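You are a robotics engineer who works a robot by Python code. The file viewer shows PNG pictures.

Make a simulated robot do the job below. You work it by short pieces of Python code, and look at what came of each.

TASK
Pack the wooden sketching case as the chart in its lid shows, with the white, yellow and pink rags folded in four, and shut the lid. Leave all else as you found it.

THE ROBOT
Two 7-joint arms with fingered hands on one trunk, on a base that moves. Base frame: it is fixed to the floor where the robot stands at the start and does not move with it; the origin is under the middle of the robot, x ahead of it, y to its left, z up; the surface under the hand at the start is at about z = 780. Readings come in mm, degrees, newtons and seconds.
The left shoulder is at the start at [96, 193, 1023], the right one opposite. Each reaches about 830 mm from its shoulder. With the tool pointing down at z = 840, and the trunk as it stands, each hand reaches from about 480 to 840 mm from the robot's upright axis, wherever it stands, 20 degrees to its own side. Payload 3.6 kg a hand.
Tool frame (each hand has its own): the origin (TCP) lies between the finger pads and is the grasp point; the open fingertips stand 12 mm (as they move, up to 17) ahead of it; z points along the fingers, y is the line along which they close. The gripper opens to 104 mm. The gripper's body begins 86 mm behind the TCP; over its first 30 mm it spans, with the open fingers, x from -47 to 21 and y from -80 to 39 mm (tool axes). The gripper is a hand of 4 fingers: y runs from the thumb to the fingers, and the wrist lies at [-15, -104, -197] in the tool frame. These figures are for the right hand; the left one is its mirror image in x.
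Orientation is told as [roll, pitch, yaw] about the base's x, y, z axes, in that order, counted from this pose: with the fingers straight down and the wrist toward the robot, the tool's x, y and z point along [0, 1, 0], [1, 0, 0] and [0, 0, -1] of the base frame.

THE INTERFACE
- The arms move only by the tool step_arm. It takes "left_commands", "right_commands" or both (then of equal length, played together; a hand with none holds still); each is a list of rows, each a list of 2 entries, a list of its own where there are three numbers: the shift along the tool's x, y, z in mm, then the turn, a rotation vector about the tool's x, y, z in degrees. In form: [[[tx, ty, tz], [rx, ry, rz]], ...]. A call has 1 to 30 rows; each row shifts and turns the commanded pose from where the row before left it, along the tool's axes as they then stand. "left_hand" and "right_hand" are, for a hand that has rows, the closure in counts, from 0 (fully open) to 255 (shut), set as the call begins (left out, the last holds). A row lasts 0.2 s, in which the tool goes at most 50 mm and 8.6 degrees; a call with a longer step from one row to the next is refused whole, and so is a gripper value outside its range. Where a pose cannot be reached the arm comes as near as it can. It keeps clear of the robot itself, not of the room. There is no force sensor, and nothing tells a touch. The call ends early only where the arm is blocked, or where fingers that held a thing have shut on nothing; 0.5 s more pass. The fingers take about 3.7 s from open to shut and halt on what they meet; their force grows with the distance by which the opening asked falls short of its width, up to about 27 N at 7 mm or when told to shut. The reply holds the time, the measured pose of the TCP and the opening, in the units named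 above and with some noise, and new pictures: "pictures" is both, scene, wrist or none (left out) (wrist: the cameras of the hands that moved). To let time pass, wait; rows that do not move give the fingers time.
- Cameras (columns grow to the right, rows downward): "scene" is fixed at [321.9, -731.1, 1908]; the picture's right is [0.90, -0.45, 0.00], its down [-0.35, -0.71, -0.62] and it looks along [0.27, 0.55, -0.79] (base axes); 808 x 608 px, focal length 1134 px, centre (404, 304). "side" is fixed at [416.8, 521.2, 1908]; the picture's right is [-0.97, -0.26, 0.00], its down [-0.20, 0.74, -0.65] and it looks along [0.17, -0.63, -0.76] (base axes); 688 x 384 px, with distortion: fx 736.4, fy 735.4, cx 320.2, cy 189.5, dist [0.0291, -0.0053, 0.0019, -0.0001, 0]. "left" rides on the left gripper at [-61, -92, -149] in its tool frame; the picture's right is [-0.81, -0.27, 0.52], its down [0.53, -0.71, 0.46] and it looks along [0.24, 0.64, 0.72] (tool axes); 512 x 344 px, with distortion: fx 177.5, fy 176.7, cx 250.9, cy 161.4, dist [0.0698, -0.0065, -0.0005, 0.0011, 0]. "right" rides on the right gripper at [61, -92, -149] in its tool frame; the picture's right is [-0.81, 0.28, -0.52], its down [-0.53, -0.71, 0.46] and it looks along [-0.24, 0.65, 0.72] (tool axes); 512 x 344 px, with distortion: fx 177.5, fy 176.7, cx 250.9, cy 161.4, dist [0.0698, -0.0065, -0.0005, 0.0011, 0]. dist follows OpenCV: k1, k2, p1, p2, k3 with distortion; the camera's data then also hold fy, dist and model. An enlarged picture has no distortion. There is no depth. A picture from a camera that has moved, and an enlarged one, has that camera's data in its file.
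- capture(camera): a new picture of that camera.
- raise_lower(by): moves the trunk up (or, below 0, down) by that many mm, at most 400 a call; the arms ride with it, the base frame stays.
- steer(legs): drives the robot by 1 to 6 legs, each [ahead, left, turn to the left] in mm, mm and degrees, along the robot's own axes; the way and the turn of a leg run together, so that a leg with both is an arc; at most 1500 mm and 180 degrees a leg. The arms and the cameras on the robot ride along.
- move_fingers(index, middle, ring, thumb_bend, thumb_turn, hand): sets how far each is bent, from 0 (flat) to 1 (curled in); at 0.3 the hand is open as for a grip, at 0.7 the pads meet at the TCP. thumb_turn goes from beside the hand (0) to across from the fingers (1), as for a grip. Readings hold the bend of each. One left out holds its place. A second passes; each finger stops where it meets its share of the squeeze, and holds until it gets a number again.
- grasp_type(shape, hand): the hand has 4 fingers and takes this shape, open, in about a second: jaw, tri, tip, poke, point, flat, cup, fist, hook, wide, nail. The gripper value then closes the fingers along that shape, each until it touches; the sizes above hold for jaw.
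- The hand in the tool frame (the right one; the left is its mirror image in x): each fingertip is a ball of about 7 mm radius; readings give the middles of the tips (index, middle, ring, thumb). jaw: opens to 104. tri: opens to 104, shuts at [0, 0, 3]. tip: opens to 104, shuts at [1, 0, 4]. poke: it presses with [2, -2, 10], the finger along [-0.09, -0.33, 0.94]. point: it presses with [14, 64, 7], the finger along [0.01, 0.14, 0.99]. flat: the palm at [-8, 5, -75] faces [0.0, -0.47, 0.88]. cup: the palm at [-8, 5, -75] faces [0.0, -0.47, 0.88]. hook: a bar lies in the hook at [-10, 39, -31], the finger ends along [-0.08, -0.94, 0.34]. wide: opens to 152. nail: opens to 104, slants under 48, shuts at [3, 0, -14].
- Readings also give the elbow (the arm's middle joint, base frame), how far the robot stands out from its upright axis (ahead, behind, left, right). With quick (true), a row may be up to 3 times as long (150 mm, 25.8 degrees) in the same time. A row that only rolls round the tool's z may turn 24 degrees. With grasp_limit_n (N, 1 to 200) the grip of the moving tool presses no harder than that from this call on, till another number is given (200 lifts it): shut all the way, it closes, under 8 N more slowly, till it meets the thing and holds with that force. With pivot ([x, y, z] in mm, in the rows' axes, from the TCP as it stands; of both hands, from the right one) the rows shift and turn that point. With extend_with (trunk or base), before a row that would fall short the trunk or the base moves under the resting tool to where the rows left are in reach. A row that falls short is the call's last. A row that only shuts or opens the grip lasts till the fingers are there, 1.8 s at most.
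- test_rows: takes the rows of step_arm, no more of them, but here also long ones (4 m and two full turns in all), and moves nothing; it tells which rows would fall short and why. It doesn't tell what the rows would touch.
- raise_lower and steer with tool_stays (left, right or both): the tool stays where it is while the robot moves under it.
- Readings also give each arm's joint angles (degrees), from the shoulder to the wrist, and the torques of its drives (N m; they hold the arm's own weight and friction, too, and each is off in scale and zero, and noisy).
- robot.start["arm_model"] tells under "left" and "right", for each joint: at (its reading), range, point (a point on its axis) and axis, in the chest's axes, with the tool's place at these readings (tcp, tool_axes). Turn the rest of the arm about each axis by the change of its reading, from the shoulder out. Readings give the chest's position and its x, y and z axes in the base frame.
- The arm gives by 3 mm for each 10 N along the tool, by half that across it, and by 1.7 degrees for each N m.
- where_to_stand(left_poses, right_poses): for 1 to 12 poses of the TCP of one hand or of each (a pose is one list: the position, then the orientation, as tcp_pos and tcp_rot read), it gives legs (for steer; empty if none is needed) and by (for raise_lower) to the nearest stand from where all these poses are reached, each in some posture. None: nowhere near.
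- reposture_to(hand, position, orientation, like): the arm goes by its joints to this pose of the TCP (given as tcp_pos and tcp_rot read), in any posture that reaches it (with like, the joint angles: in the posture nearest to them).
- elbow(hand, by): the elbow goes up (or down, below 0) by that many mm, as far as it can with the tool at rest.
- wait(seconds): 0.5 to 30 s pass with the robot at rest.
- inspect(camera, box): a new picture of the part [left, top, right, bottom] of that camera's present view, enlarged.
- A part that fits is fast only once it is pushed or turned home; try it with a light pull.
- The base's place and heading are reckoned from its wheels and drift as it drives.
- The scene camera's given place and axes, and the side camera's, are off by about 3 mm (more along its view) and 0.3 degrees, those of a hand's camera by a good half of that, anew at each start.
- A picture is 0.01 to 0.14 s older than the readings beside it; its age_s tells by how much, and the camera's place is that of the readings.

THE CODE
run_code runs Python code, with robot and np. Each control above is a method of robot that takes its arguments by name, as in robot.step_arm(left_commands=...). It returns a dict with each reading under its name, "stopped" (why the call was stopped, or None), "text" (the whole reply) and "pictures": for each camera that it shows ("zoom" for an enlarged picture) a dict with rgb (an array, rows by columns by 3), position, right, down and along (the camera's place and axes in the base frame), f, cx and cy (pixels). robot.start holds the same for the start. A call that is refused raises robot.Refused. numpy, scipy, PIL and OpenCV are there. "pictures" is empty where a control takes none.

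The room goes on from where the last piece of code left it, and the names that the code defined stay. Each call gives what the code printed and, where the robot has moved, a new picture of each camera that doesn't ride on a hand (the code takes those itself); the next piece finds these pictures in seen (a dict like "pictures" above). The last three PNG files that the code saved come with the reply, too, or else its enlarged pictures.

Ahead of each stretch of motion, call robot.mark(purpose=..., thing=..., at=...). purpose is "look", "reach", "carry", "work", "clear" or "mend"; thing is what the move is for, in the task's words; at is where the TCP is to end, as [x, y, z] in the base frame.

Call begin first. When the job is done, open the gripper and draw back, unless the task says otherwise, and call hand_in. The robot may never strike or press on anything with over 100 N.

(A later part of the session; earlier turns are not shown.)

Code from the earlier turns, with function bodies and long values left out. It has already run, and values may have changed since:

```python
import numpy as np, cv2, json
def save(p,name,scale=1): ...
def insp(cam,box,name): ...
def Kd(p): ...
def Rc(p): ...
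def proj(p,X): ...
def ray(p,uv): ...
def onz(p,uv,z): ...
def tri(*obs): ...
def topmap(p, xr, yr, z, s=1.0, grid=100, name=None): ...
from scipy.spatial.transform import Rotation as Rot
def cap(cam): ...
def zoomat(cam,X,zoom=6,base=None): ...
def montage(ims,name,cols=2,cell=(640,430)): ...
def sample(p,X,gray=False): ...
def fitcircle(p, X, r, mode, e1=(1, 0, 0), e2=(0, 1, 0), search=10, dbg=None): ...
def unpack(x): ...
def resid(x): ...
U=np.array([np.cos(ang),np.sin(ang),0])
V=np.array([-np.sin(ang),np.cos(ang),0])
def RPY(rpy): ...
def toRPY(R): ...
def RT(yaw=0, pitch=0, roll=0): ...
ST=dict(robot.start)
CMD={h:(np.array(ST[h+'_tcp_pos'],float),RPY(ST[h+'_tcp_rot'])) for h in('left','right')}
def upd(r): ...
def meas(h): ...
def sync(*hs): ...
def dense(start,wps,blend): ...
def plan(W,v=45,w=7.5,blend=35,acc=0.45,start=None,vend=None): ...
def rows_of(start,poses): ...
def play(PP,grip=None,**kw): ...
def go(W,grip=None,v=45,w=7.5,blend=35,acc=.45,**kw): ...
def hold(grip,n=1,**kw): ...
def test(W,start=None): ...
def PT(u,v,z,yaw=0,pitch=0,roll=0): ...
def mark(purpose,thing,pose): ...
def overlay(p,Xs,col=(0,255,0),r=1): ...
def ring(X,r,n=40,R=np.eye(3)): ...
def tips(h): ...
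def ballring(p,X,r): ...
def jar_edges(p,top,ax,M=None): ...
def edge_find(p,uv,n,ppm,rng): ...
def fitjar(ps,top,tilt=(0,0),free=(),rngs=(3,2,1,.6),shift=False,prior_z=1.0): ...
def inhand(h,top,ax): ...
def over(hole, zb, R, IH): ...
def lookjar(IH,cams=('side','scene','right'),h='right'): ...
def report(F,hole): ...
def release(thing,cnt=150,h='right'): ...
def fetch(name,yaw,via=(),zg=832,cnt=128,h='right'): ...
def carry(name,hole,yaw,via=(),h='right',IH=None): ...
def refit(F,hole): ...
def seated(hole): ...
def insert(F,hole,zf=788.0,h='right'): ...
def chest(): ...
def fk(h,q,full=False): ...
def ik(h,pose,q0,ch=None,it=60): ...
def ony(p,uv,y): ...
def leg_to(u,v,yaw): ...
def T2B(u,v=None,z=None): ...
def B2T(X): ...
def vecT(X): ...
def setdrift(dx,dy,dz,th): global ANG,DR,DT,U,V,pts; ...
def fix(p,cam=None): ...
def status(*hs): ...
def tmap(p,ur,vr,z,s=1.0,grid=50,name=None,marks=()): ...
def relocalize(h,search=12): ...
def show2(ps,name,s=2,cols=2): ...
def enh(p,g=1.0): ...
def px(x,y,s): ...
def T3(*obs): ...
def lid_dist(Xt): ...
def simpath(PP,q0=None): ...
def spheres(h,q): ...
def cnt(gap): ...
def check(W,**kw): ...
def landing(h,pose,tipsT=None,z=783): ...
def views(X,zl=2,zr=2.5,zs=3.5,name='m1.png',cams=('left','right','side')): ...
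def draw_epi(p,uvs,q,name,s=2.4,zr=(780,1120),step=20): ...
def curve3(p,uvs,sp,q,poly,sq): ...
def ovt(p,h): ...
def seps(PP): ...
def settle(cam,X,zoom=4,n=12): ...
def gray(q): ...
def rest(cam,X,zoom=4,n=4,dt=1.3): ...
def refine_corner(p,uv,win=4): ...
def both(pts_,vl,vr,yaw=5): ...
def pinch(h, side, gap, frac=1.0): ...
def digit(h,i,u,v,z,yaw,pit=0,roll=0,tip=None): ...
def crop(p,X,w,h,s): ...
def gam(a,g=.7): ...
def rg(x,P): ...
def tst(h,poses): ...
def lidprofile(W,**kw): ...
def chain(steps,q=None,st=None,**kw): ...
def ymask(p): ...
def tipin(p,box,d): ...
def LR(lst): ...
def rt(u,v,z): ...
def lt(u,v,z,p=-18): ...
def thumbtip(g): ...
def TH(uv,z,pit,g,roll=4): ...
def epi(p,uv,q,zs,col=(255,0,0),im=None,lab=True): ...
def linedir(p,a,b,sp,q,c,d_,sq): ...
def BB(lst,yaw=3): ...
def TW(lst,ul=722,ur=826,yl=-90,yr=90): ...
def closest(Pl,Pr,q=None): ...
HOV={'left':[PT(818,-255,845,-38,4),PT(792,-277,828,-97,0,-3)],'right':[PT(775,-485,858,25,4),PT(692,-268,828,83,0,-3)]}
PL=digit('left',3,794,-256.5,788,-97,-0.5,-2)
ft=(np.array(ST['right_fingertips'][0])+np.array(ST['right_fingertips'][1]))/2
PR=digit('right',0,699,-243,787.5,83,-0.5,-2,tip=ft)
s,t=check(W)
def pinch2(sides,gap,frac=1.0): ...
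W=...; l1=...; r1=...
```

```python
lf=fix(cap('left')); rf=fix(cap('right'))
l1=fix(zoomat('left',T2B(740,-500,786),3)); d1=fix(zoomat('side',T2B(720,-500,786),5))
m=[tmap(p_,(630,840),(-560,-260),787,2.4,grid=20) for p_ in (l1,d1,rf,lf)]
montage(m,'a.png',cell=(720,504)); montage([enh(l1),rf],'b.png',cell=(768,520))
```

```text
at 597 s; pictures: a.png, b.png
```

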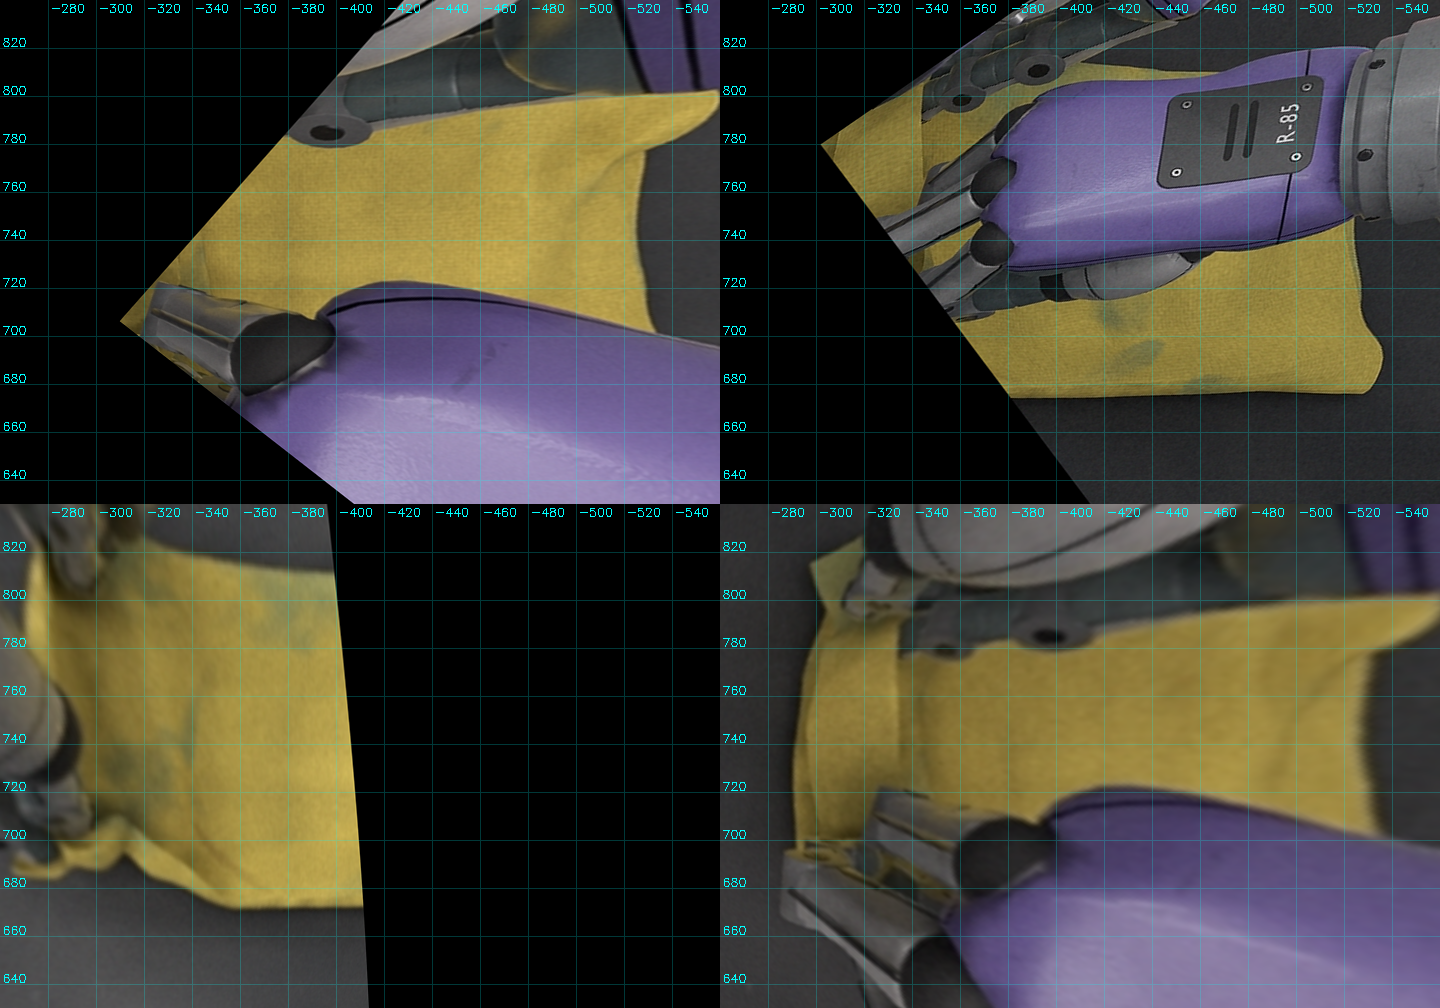

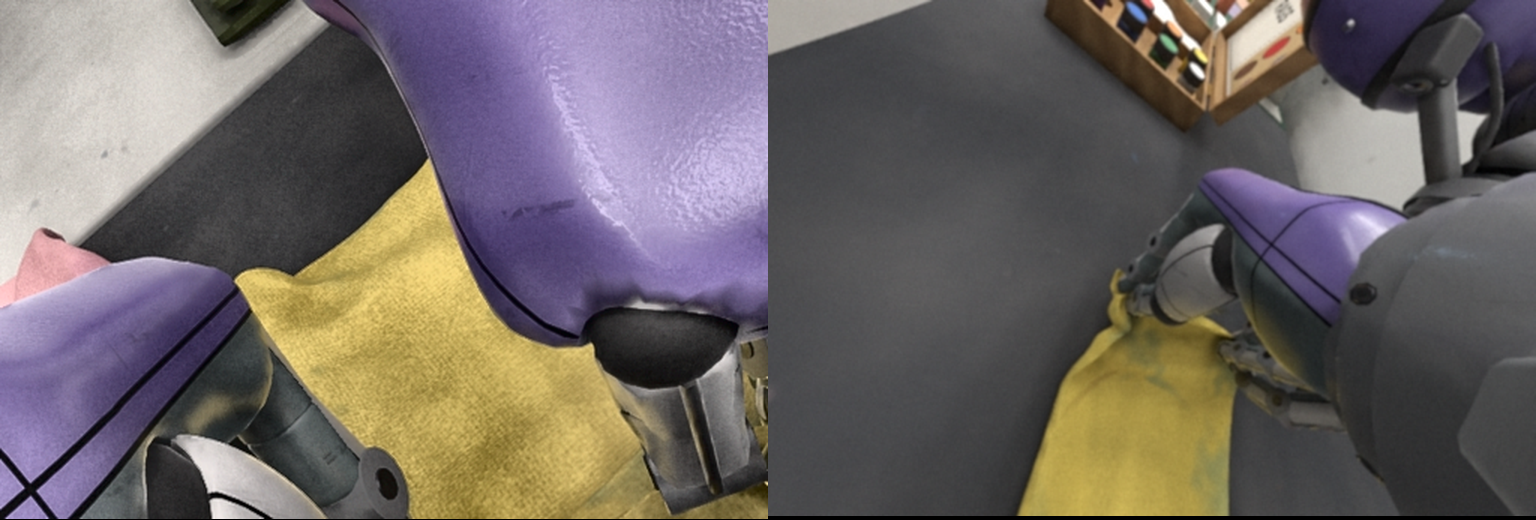

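```python
F2={'left':[PT(786,-345,862,-95,2,-2),PT(787,-392,872,-92,4,-2),PT(788,-444,850,-90,6,-2),PT(788,-466,808,-89,7,-2)],
    'right':[PT(693,-337,862,85,-4,-2),PT(693,-388,872,88,-8,-2),PT(694,-442,850,90,-12,-2),PT(694,-466,808,91,-15,-2)]}
S2={'left':[PT(788,-482,805,-89,0,-2),PT(788,-532,806,-89,-8,-2)],'right':[PT(694,-482,805,91,-6,-2),PT(694,-532,806,91,-2,-2)]}
s,t=check({h:F2[h]+S2[h] for h in F2})
if 'short' not in t:
    mark('work','yellow rag',F2['right'][-1])
    go(F2,v=20,w=5,blend=25,acc=.35)
    status()
    lf=fix(cap('left')); rf=fix(cap('right'))
    l1=fix(zoomat('left',T2B(750,-450,790),1.6)); r1=fix(zoomat('right',T2B(720,-470,790),1.6)); d1=fix(zoomat('side',T2B(740,-450,790),5))
    montage([enh(l1),enh(r1),enh(d1)],'a.png',cell=(768,520))
    m=[tmap(p_,(640,840),(-560,-340),789,3,grid=20) for p_ in (lf,rf)]
    montage(m,'b.png',cell=(660,600))
```

```text
{'ik': np.float64(1.1), 'lid': 85, 'arms': 31, 'wall': 204, 'q': {'left': array([122., -21., -86.,  23., 120., -59., -56.]), 'right': array([-46., 111.,  77.,  97., 129., -67., -74.])}, 'elb': {'left': array([ 579., -221., 1000.]), 'right': array([ 437., -750., 1033.])}} every row is in reach
left T [ 786.7 -466.7  808.6] rpy [ -1.9   7.1 -89.1] err [-1.3 -0.7  0.6] [ 0.1 -0.1 -0.1] gap 0.0 q [124.1, -15.7, -83.7, 32.3, 104.6, -70.7, -44.4] elb [ 591. -195. 1012.]
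right T [ 694.4 -466.7  808.6] rpy [ -2.3 -14.8  91. ] err [ 0.4 -0.7  0.6] [-0.3 -0.2 -0.1] gap 0.0 q [-52.6, 112.7, 80.3, 99.1, 139.2, -58.3, -78.4] elb [ 448. -744. 1019.]
t 600.0 stopped None
at 600 s; pictures: scene, side, a.png, b.png
```

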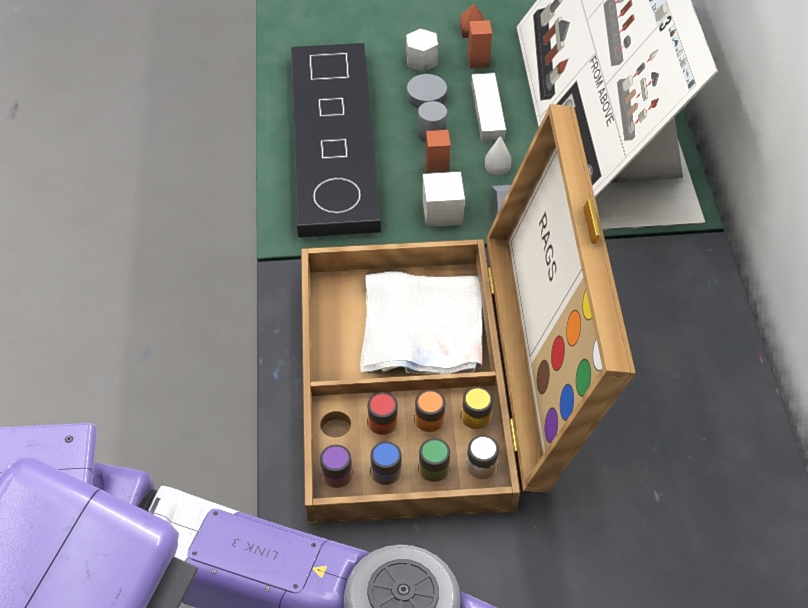

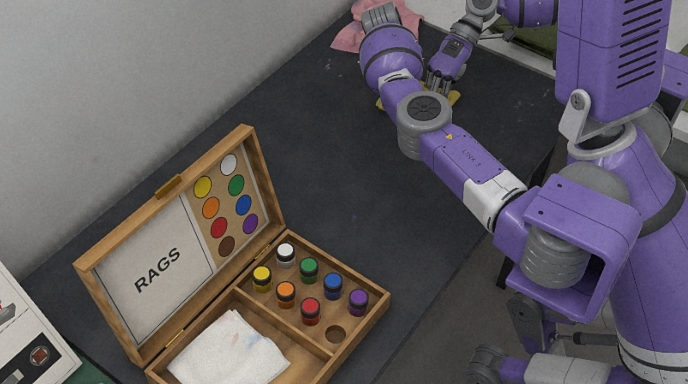

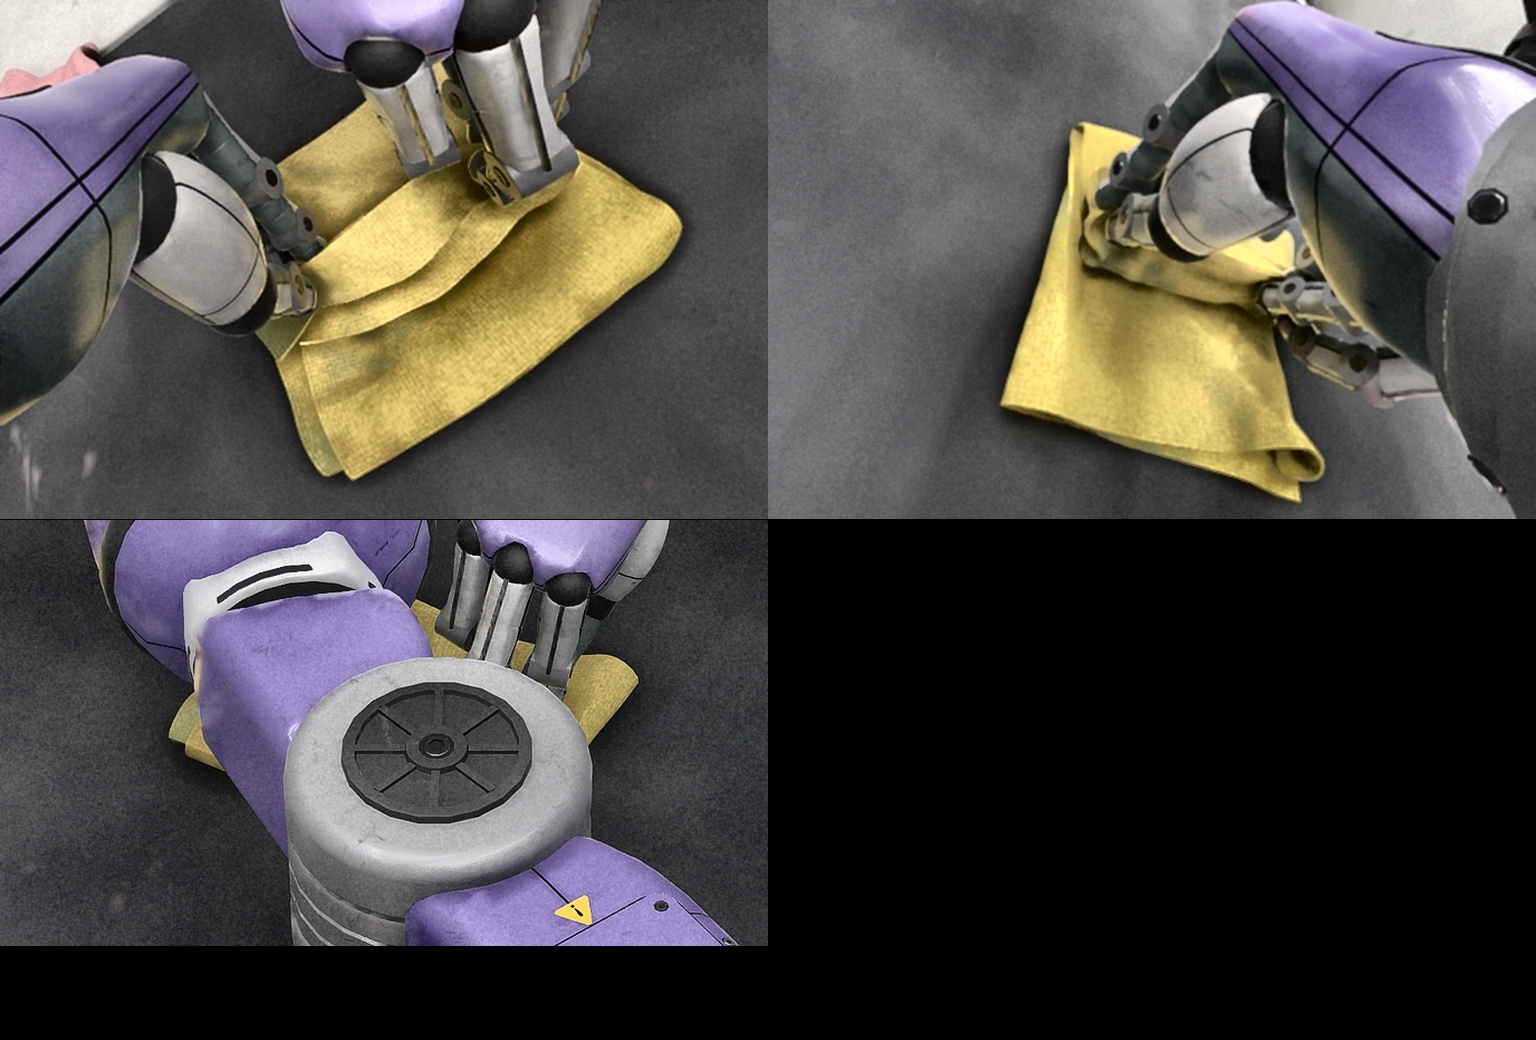

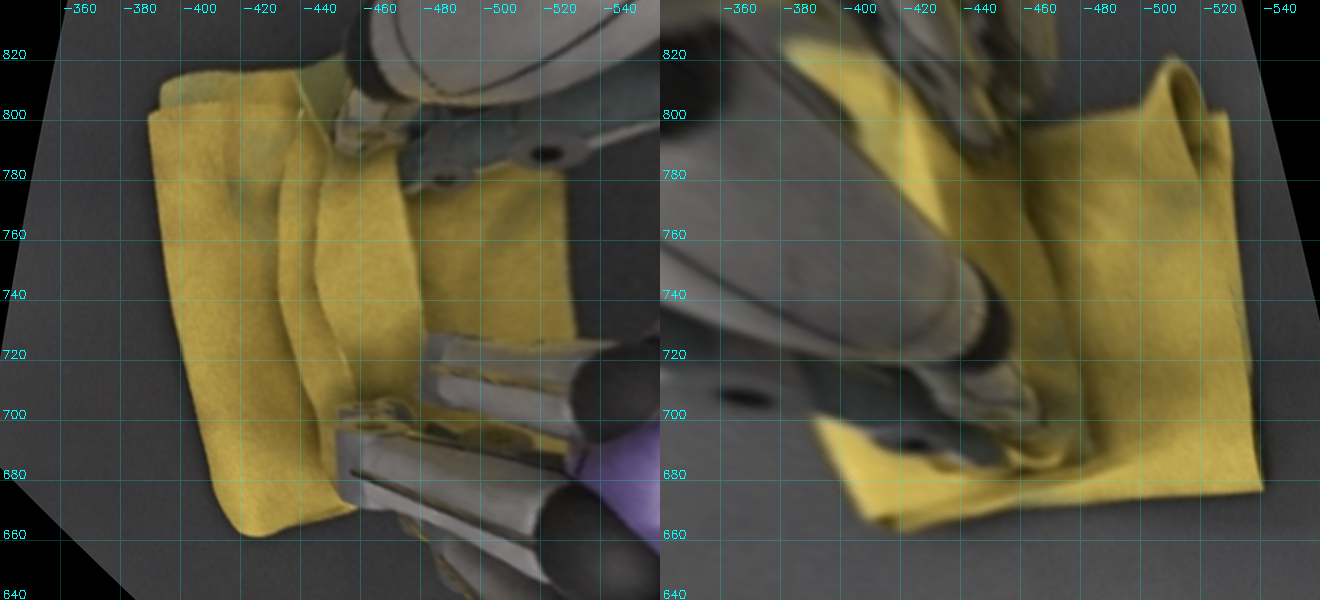

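```python
S1={'left':[PT(788,-480,806,-88,2,-2)],'right':[PT(695,-482,806,92,-7,-2)]}
S2={'left':[PT(790,-506,805.5,-88,-3,-2),PT(791,-533,806,-88,-9,-2),PT(791,-543,830,-88,-12,-2)],'right':[PT(696,-512,805.5,93,-4,-2),PT(698,-545,805,93,-2,-2),PT(698,-560,830,93,-2,-2)]}
s,t=check({h:S1[h]+S2[h] for h in S1})
if 'short' not in t:
    mark('work','yellow rag',S2['right'][-1])
    go({h:S1[h]+S2[h] for h in S1},{'left':cnt(20),'right':cnt(20)},v=[4,9,10,14],w=3,blend=6,acc=.8)
    status()
    lf=fix(cap('left')); rf=fix(cap('right'))
    l1=fix(zoomat('left',T2B(750,-470,790),1.6)); r1=fix(zoomat('right',T2B(740,-490,790),1.6)); d1=fix(zoomat('side',T2B(740,-470,790),5))
    montage([enh(l1),enh(r1),enh(d1)],'a.png',cell=(768,520))
    m=[tmap(p_,(640,840),(-580,-360),791,3,grid=20) for p_ in (lf,rf)]
    montage(m,'b.png',cell=(660,600))
```

```text
{'ik': 0, 'lid': 215, 'arms': 30, 'wall': 216, 'q': {'left': array([121., -21., -75.,  24., 111., -60., -54.]), 'right': array([-44., 110.,  79.,  92., 130., -74., -78.])}, 'elb': {'left': array([ 579., -220., 1001.]), 'right': array([ 434., -751., 1037.])}} every row is in reach
left T [ 790.2 -543.   830.9] rpy [ -1.9 -12.  -88.2] err [-0.8  0.   0.9] [-0.  -0.1 -0.2] gap 21.8 q [120.4, -21.4, -72.2, 23.4, 108.4, -60.8, -54.4] elb [ 578. -222. 1000.]
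right T [ 697.6 -560.7  829.5] rpy [-2.3 -2.  93.1] err [-0.4 -0.7 -0.5] [-0.1 -0.3  0.1] gap 21.8 q [-43.2, 109.9, 77.2, 92.3, 130.8, -73.7, -78.6] elb [ 433. -752. 1039.]
t 603.4 stopped None
at 603 s; pictures: scene, side, a.png, b.png
```

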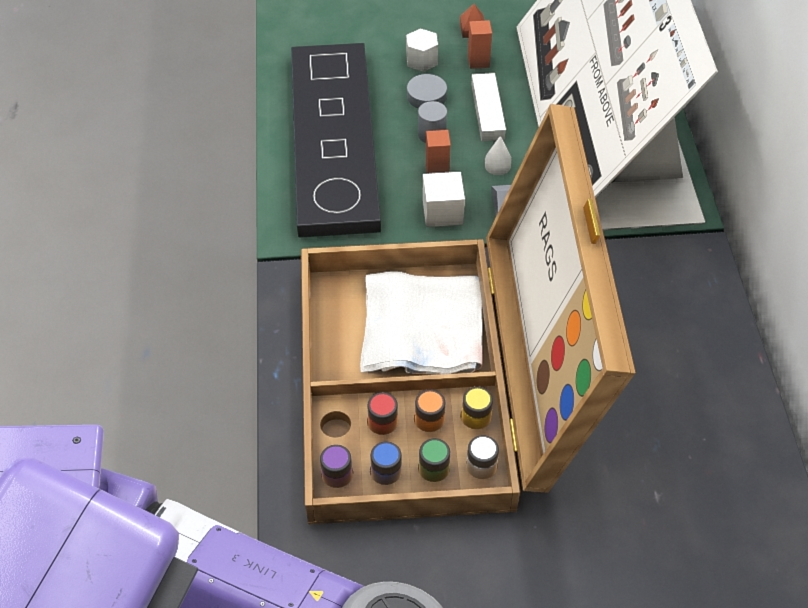

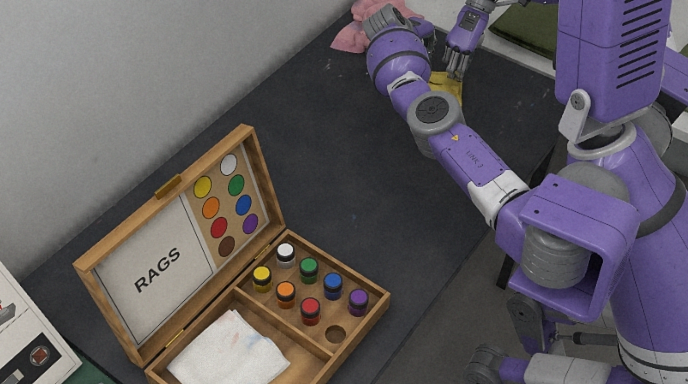

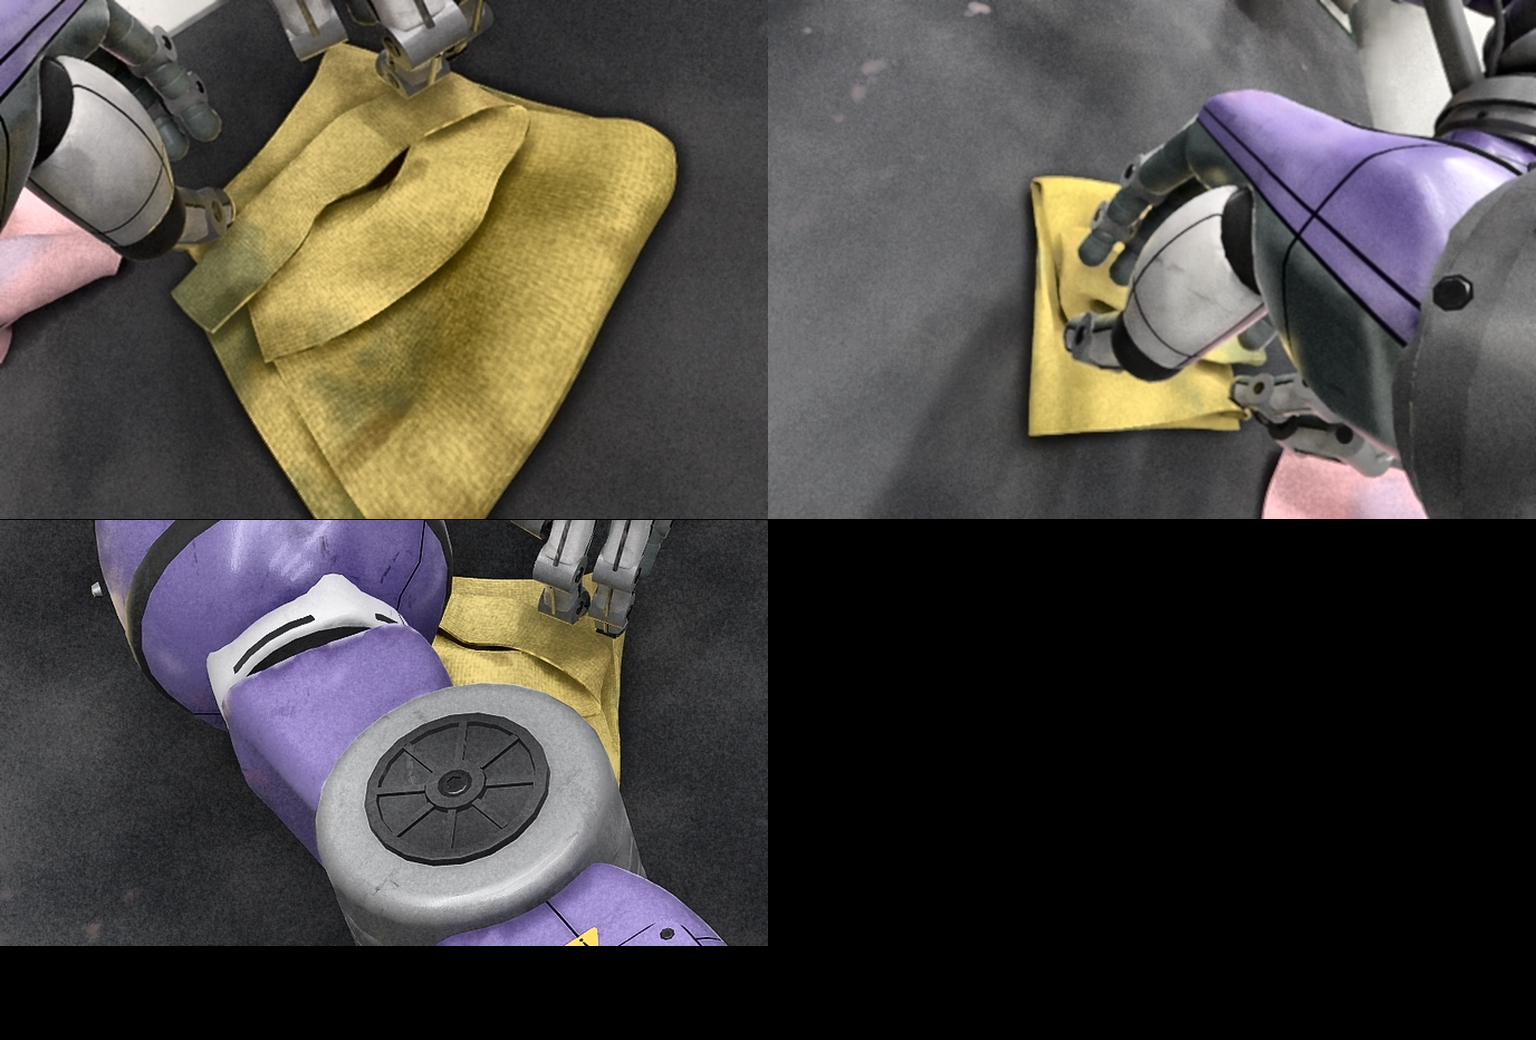

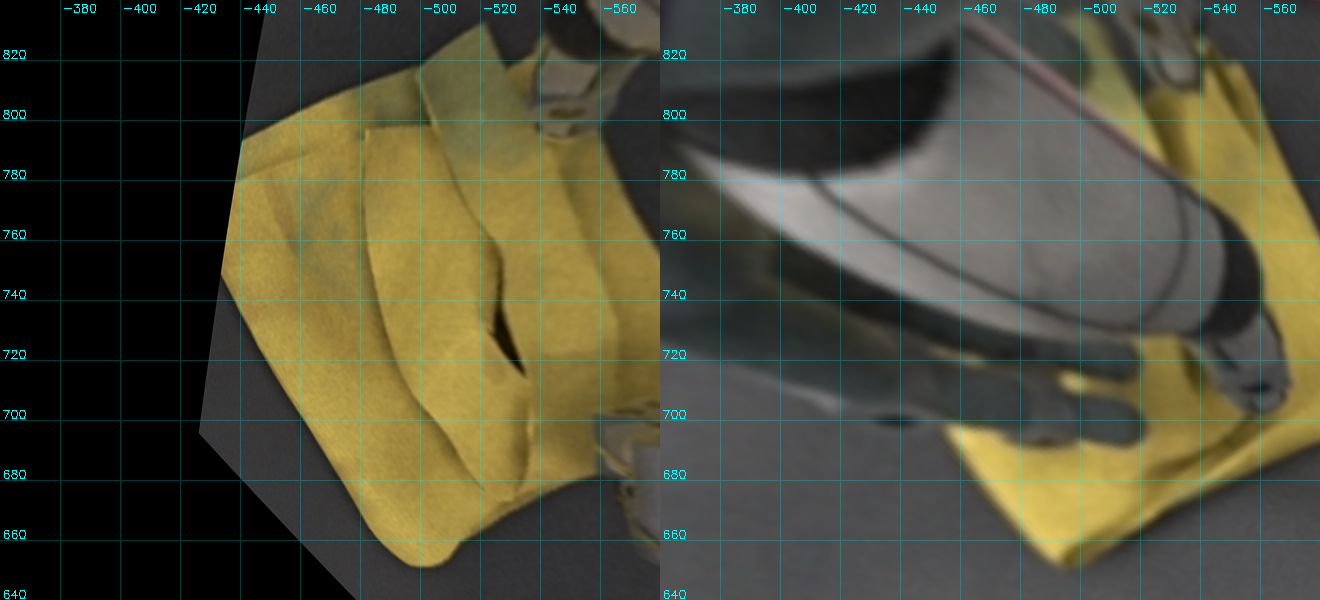

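```python
def rthumb(g): return np.array([0.3,-(g/2+7.0),3.0])
e2=np.array([0.43,-0.90]); th=np.array([741,-493.])
PR=digit('right',3,th[0],th[1],790,116,-0.5,0,tip=rthumb(11))
PRe=digit('right',3,*(th+86*e2),790,116,-0.5,0,tip=rthumb(97))
W={'left':[PT(795,-480,868,-86,-8,0),PT(790,-330,880,-72,-5,0)],'right':[PT(700,-545,848,100,-2,0),(PR[0]+np.array([0,0,30.]),PR[1])]}
s,t=check(W)
check({'left':W['left']+[W['left'][-1]]*2,'right':W['right']+[PR,PRe]})
if 'short' not in t and s['arms']>10:
    mark('mend','yellow rag',PR)
    go(W,{'right':cnt(11),'left':cnt(44)},v=35,w=6,blend=25)
    status()
    l1=fix(zoomat('left',T2B(745,-510,790),3.2)); r1=fix(zoomat('right',T2B(745,-520,790),1.3)); d1=fix(zoomat('side',T2B(740,-510,790),6))
    montage([enh(l1),enh(r1),enh(d1)],'a.png',cell=(768,520))
    m=[tmap(p_,(640,850),(-630,-400),792,3,grid=20) for p_ in (l1,r1)]
    montage(m,'b.png',cell=(690,630))
```

```text
{'ik': 0, 'lid': 86, 'arms': 31, 'wall': 217, 'q': {'left': array([126.,  24., -80.,  83.,  98., -59., -15.]), 'right': array([-46., 132.,  78.,  77., 134., -84., -91.])}, 'elb': {'left': array([ 595.,   18., 1022.]), 'right': array([ 529., -681., 1044.])}} every row is in reach
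{'ik': 0, 'lid': 86, 'arms': 31, 'wall': 210, 'q': {'left': array([126.,  24., -80.,  83.,  98., -58., -15.]), 'right': array([ -50.,  133.,   78.,   67.,  133.,  -87., -100.])}, 'elb': {'left': array([ 595.,   19., 1022.]), 'right': array([ 535., -676., 1029.])}} every row is in reach
left T [ 788.8 -331.   880.5] rpy [  0.   -5.3 -72. ] err [-1.2 -1.   0.5] [-0.3  0.  -0. ] gap 44.1 q [130.3, 24.6, -87.0, 83.9, 103.3, -53.7, -15.8] elb [ 593.   22. 1042.]
right T [ 735.3 -482.3  822.3] rpy [ 1.000e-01 -4.000e-01  1.161e+02] err [-0.5 -0.6 -0.8] [-0.1  0.1  0.1] gap 8.6 q [-47.2, 131.7, 79.4, 77.0, 132.9, -84.8, -91.2] elb [ 529. -681. 1041.]
t 605.8 stopped None
at 606 s; pictures: scene, side, a.png, b.png
```

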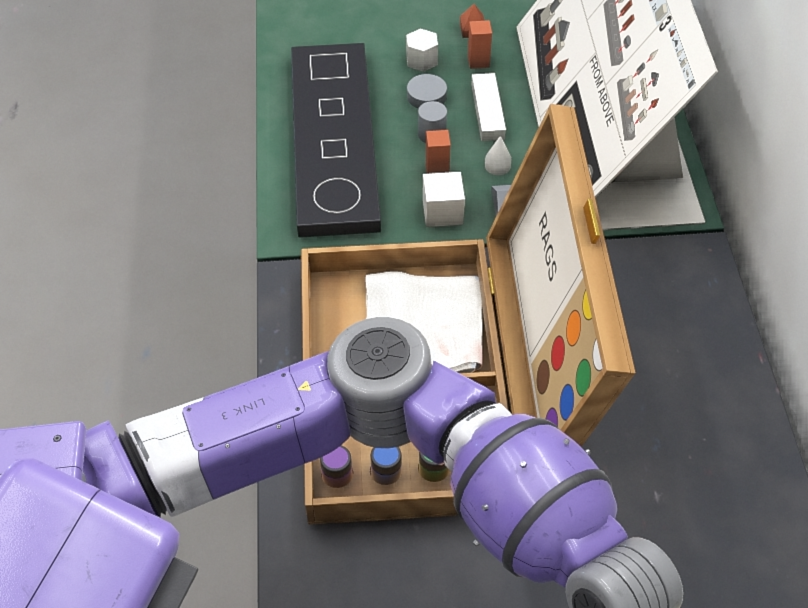

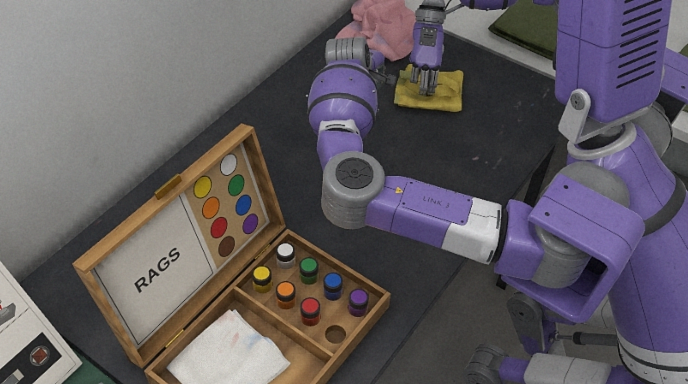

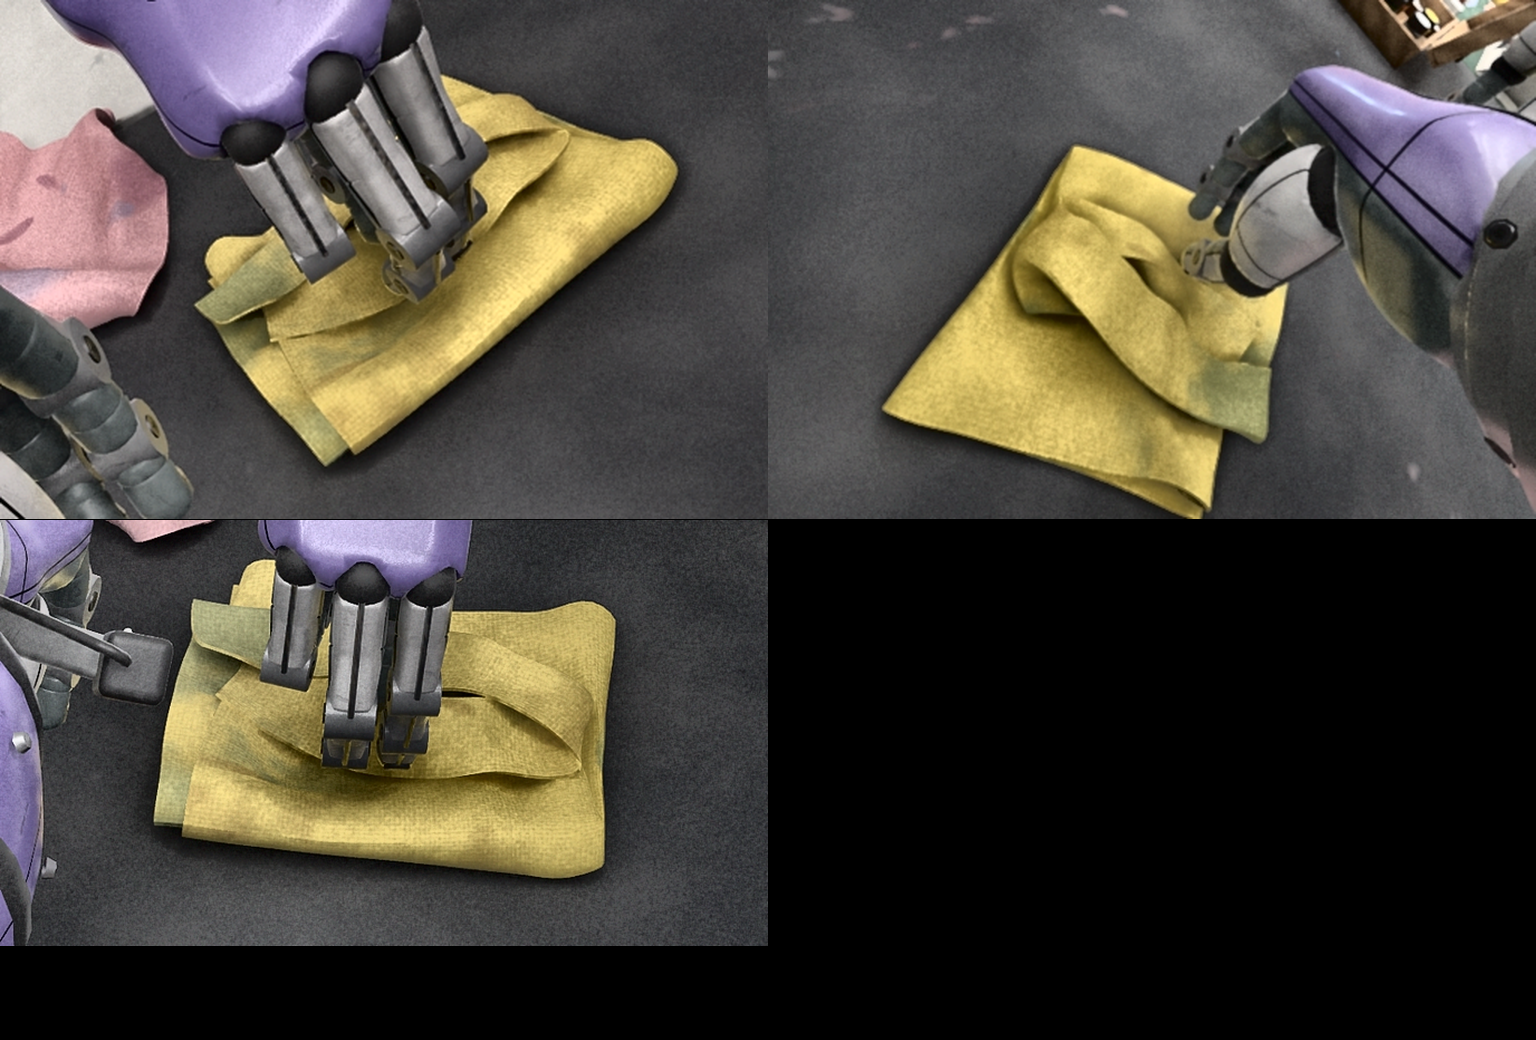

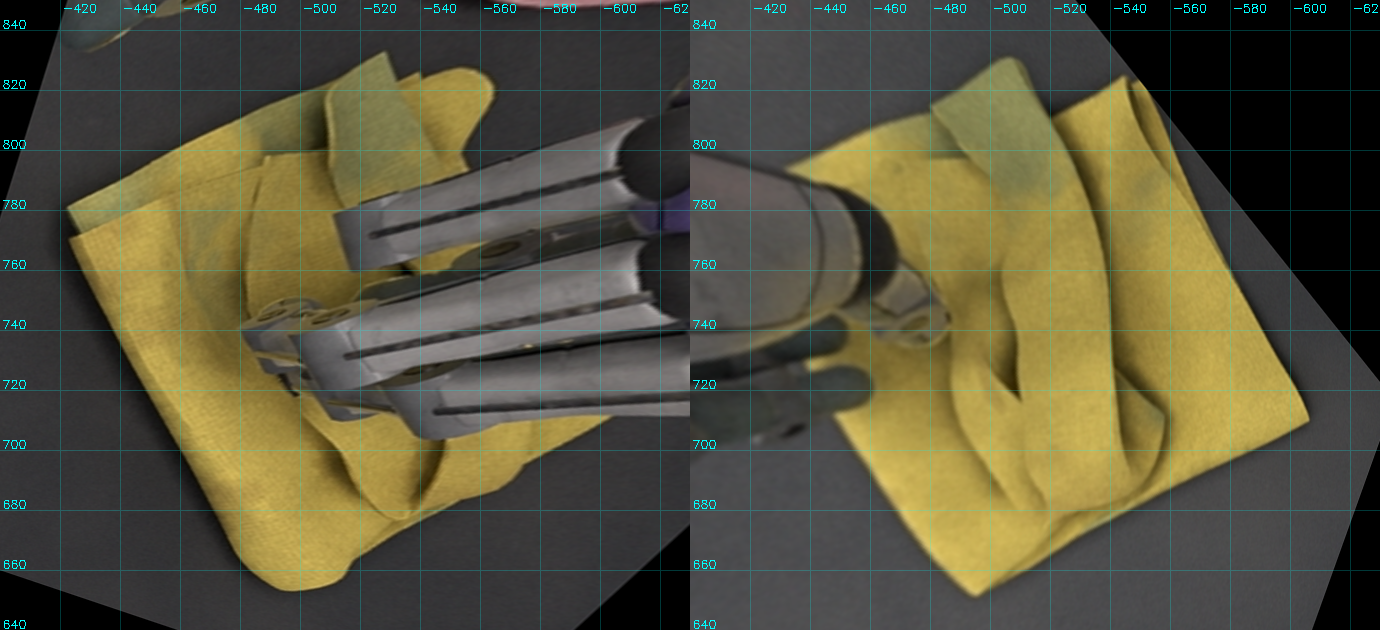

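```python
print(ST['right_fingertips'])
th=np.array([728,-498.])
PR=digit('right',3,th[0],th[1],791,116,-2,0)
go({'right':[PR]},v=14)
status('right'); print([B2T(t_).round(1) for t_ in tips('right')])
def spread(h,side,g0,g1,dz=0,R1=None):
    p,R=CMD[h];y=R[:,1].copy();y[2]=0;y/=np.linalg.norm(y);d=(g1-g0)/2;n=int(np.ceil((g1-g0)/28/.2))
    rv=Rot.from_matrix(R.T@(R if R1 is None else R1)).as_rotvec()
    poses=[(p-y*side*d*k_+np.array([0,0,dz*k_]),R@Rot.from_rotvec(rv*k_).as_matrix()) for k_ in [min(1,(i+1.0)/n) for i in range(n+1)]]
    play({h:poses},{h:cnt(g1)})
spread('right',+1,9,96,0,RT(116,-1,0))
status('right'); print([B2T(t_).round(1) for t_ in tips('right')])
l1=fix(zoomat('left',T2B(745,-520,790),3.2)); r1=fix(zoomat('right',T2B(745,-530,790),1.2)); d1=fix(zoomat('side',T2B(740,-520,790),6))
montage([enh(l1),enh(r1),enh(d1)],'a.png',cell=(768,520))
```

```text
[[8.0, 13.3, 3.9], [-8.9, 12.6, 3.5], [-25.1, -7.6, -55.1], [-0.6, -13.0, 2.6]]
right T [ 722.7 -487.2  795.9] rpy [-1.000e-01 -1.800e+00  1.161e+02] err [ 0.9 -0.5  1.9] [-0.2 -0.1  0.1] gap 9.0 q [-49.9, 129.2, 78.6, 79.6, 132.9, -81.9, -93.3] elb [ 520. -691. 1029.]
t 607.2 stopped None
[array([ 709.6, -478.6,  792.4]), array([ 725. , -471.1,  792.8]), array([ 749.3, -484.6,  850.8]), array([ 728.7, -498.7,  793.1])]
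right T [ 741.2 -525.9  794.9] rpy [-1.00e-01 -7.00e-01  1.16e+02] err [ 0.3 -0.2  0.9] [-0.3 -0.1 -0. ] gap 95.9 q [-49.9, 130.1, 78.0, 70.6, 132.8, -86.9, -99.5] elb [ 524. -687. 1029.]
t 611.0 stopped None
[array([ 709.3, -479.1,  791.5]), array([ 724.9, -472.1,  792. ]), array([ 767.3, -522.4,  850. ]), array([ 764.8, -577.5,  790.2])]
at 611 s; pictures: scene, side, a.png
```

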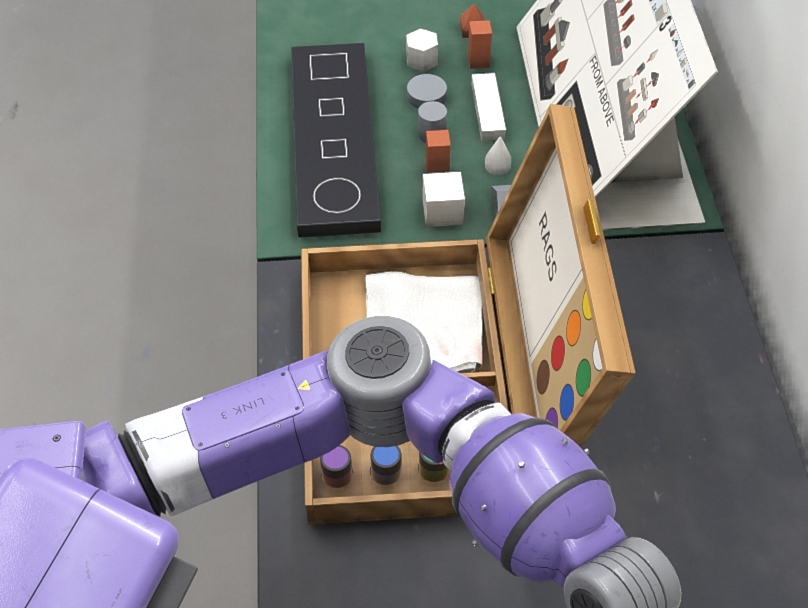

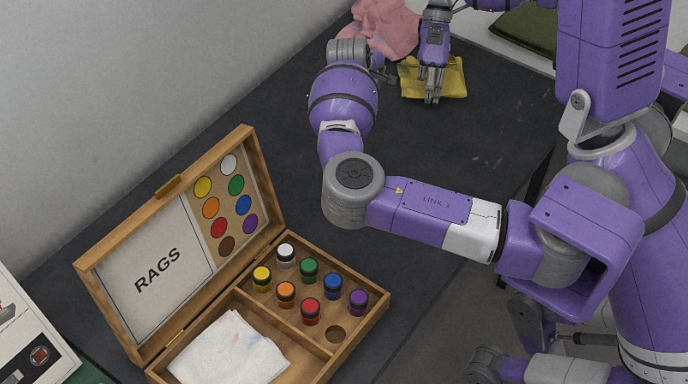

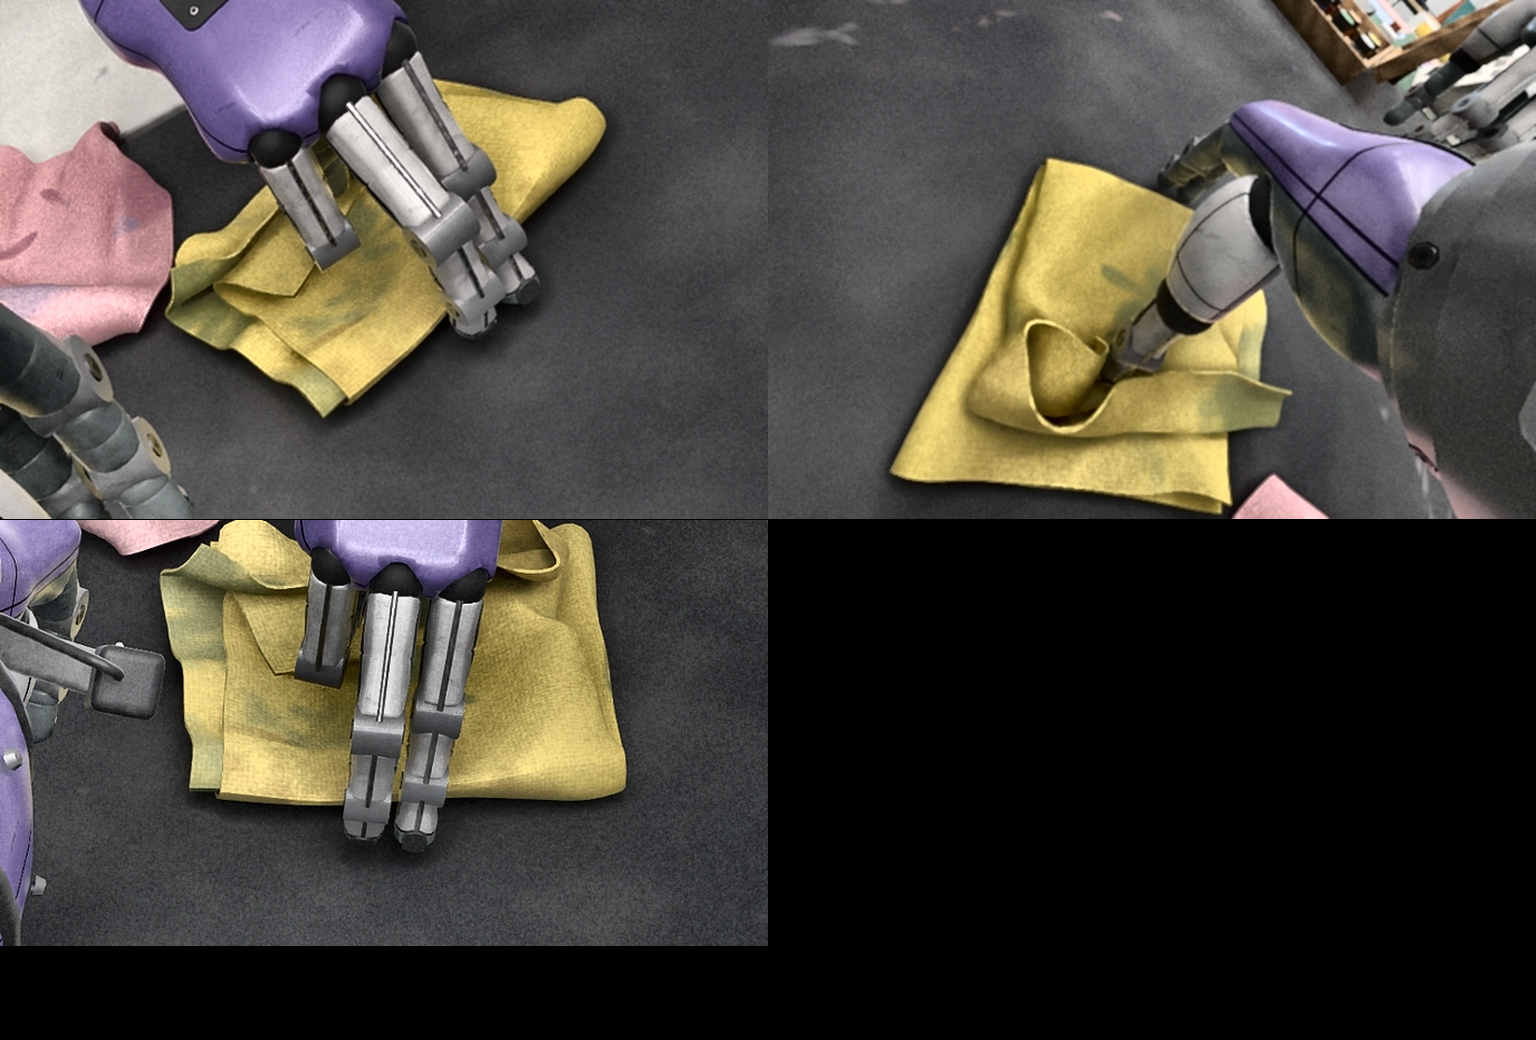

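```python
m=[tmap(p_,(650,880),(-670,-440),792,2.8,grid=20) for p_ in (l1,r1)]
montage(m,'b.png',cell=(644,644))
r2=fix(zoomat('right',T2B(760,-595,795),2.4)); d2=fix(zoomat('side',T2B(770,-590,790),6)); l2=fix(zoomat('left',T2B(810,-560,790),6))
montage([enh(r2),enh(d2),enh(l2)],'a.png',cell=(768,520))
```

```text
at 611 s; pictures: b.png, a.png
```

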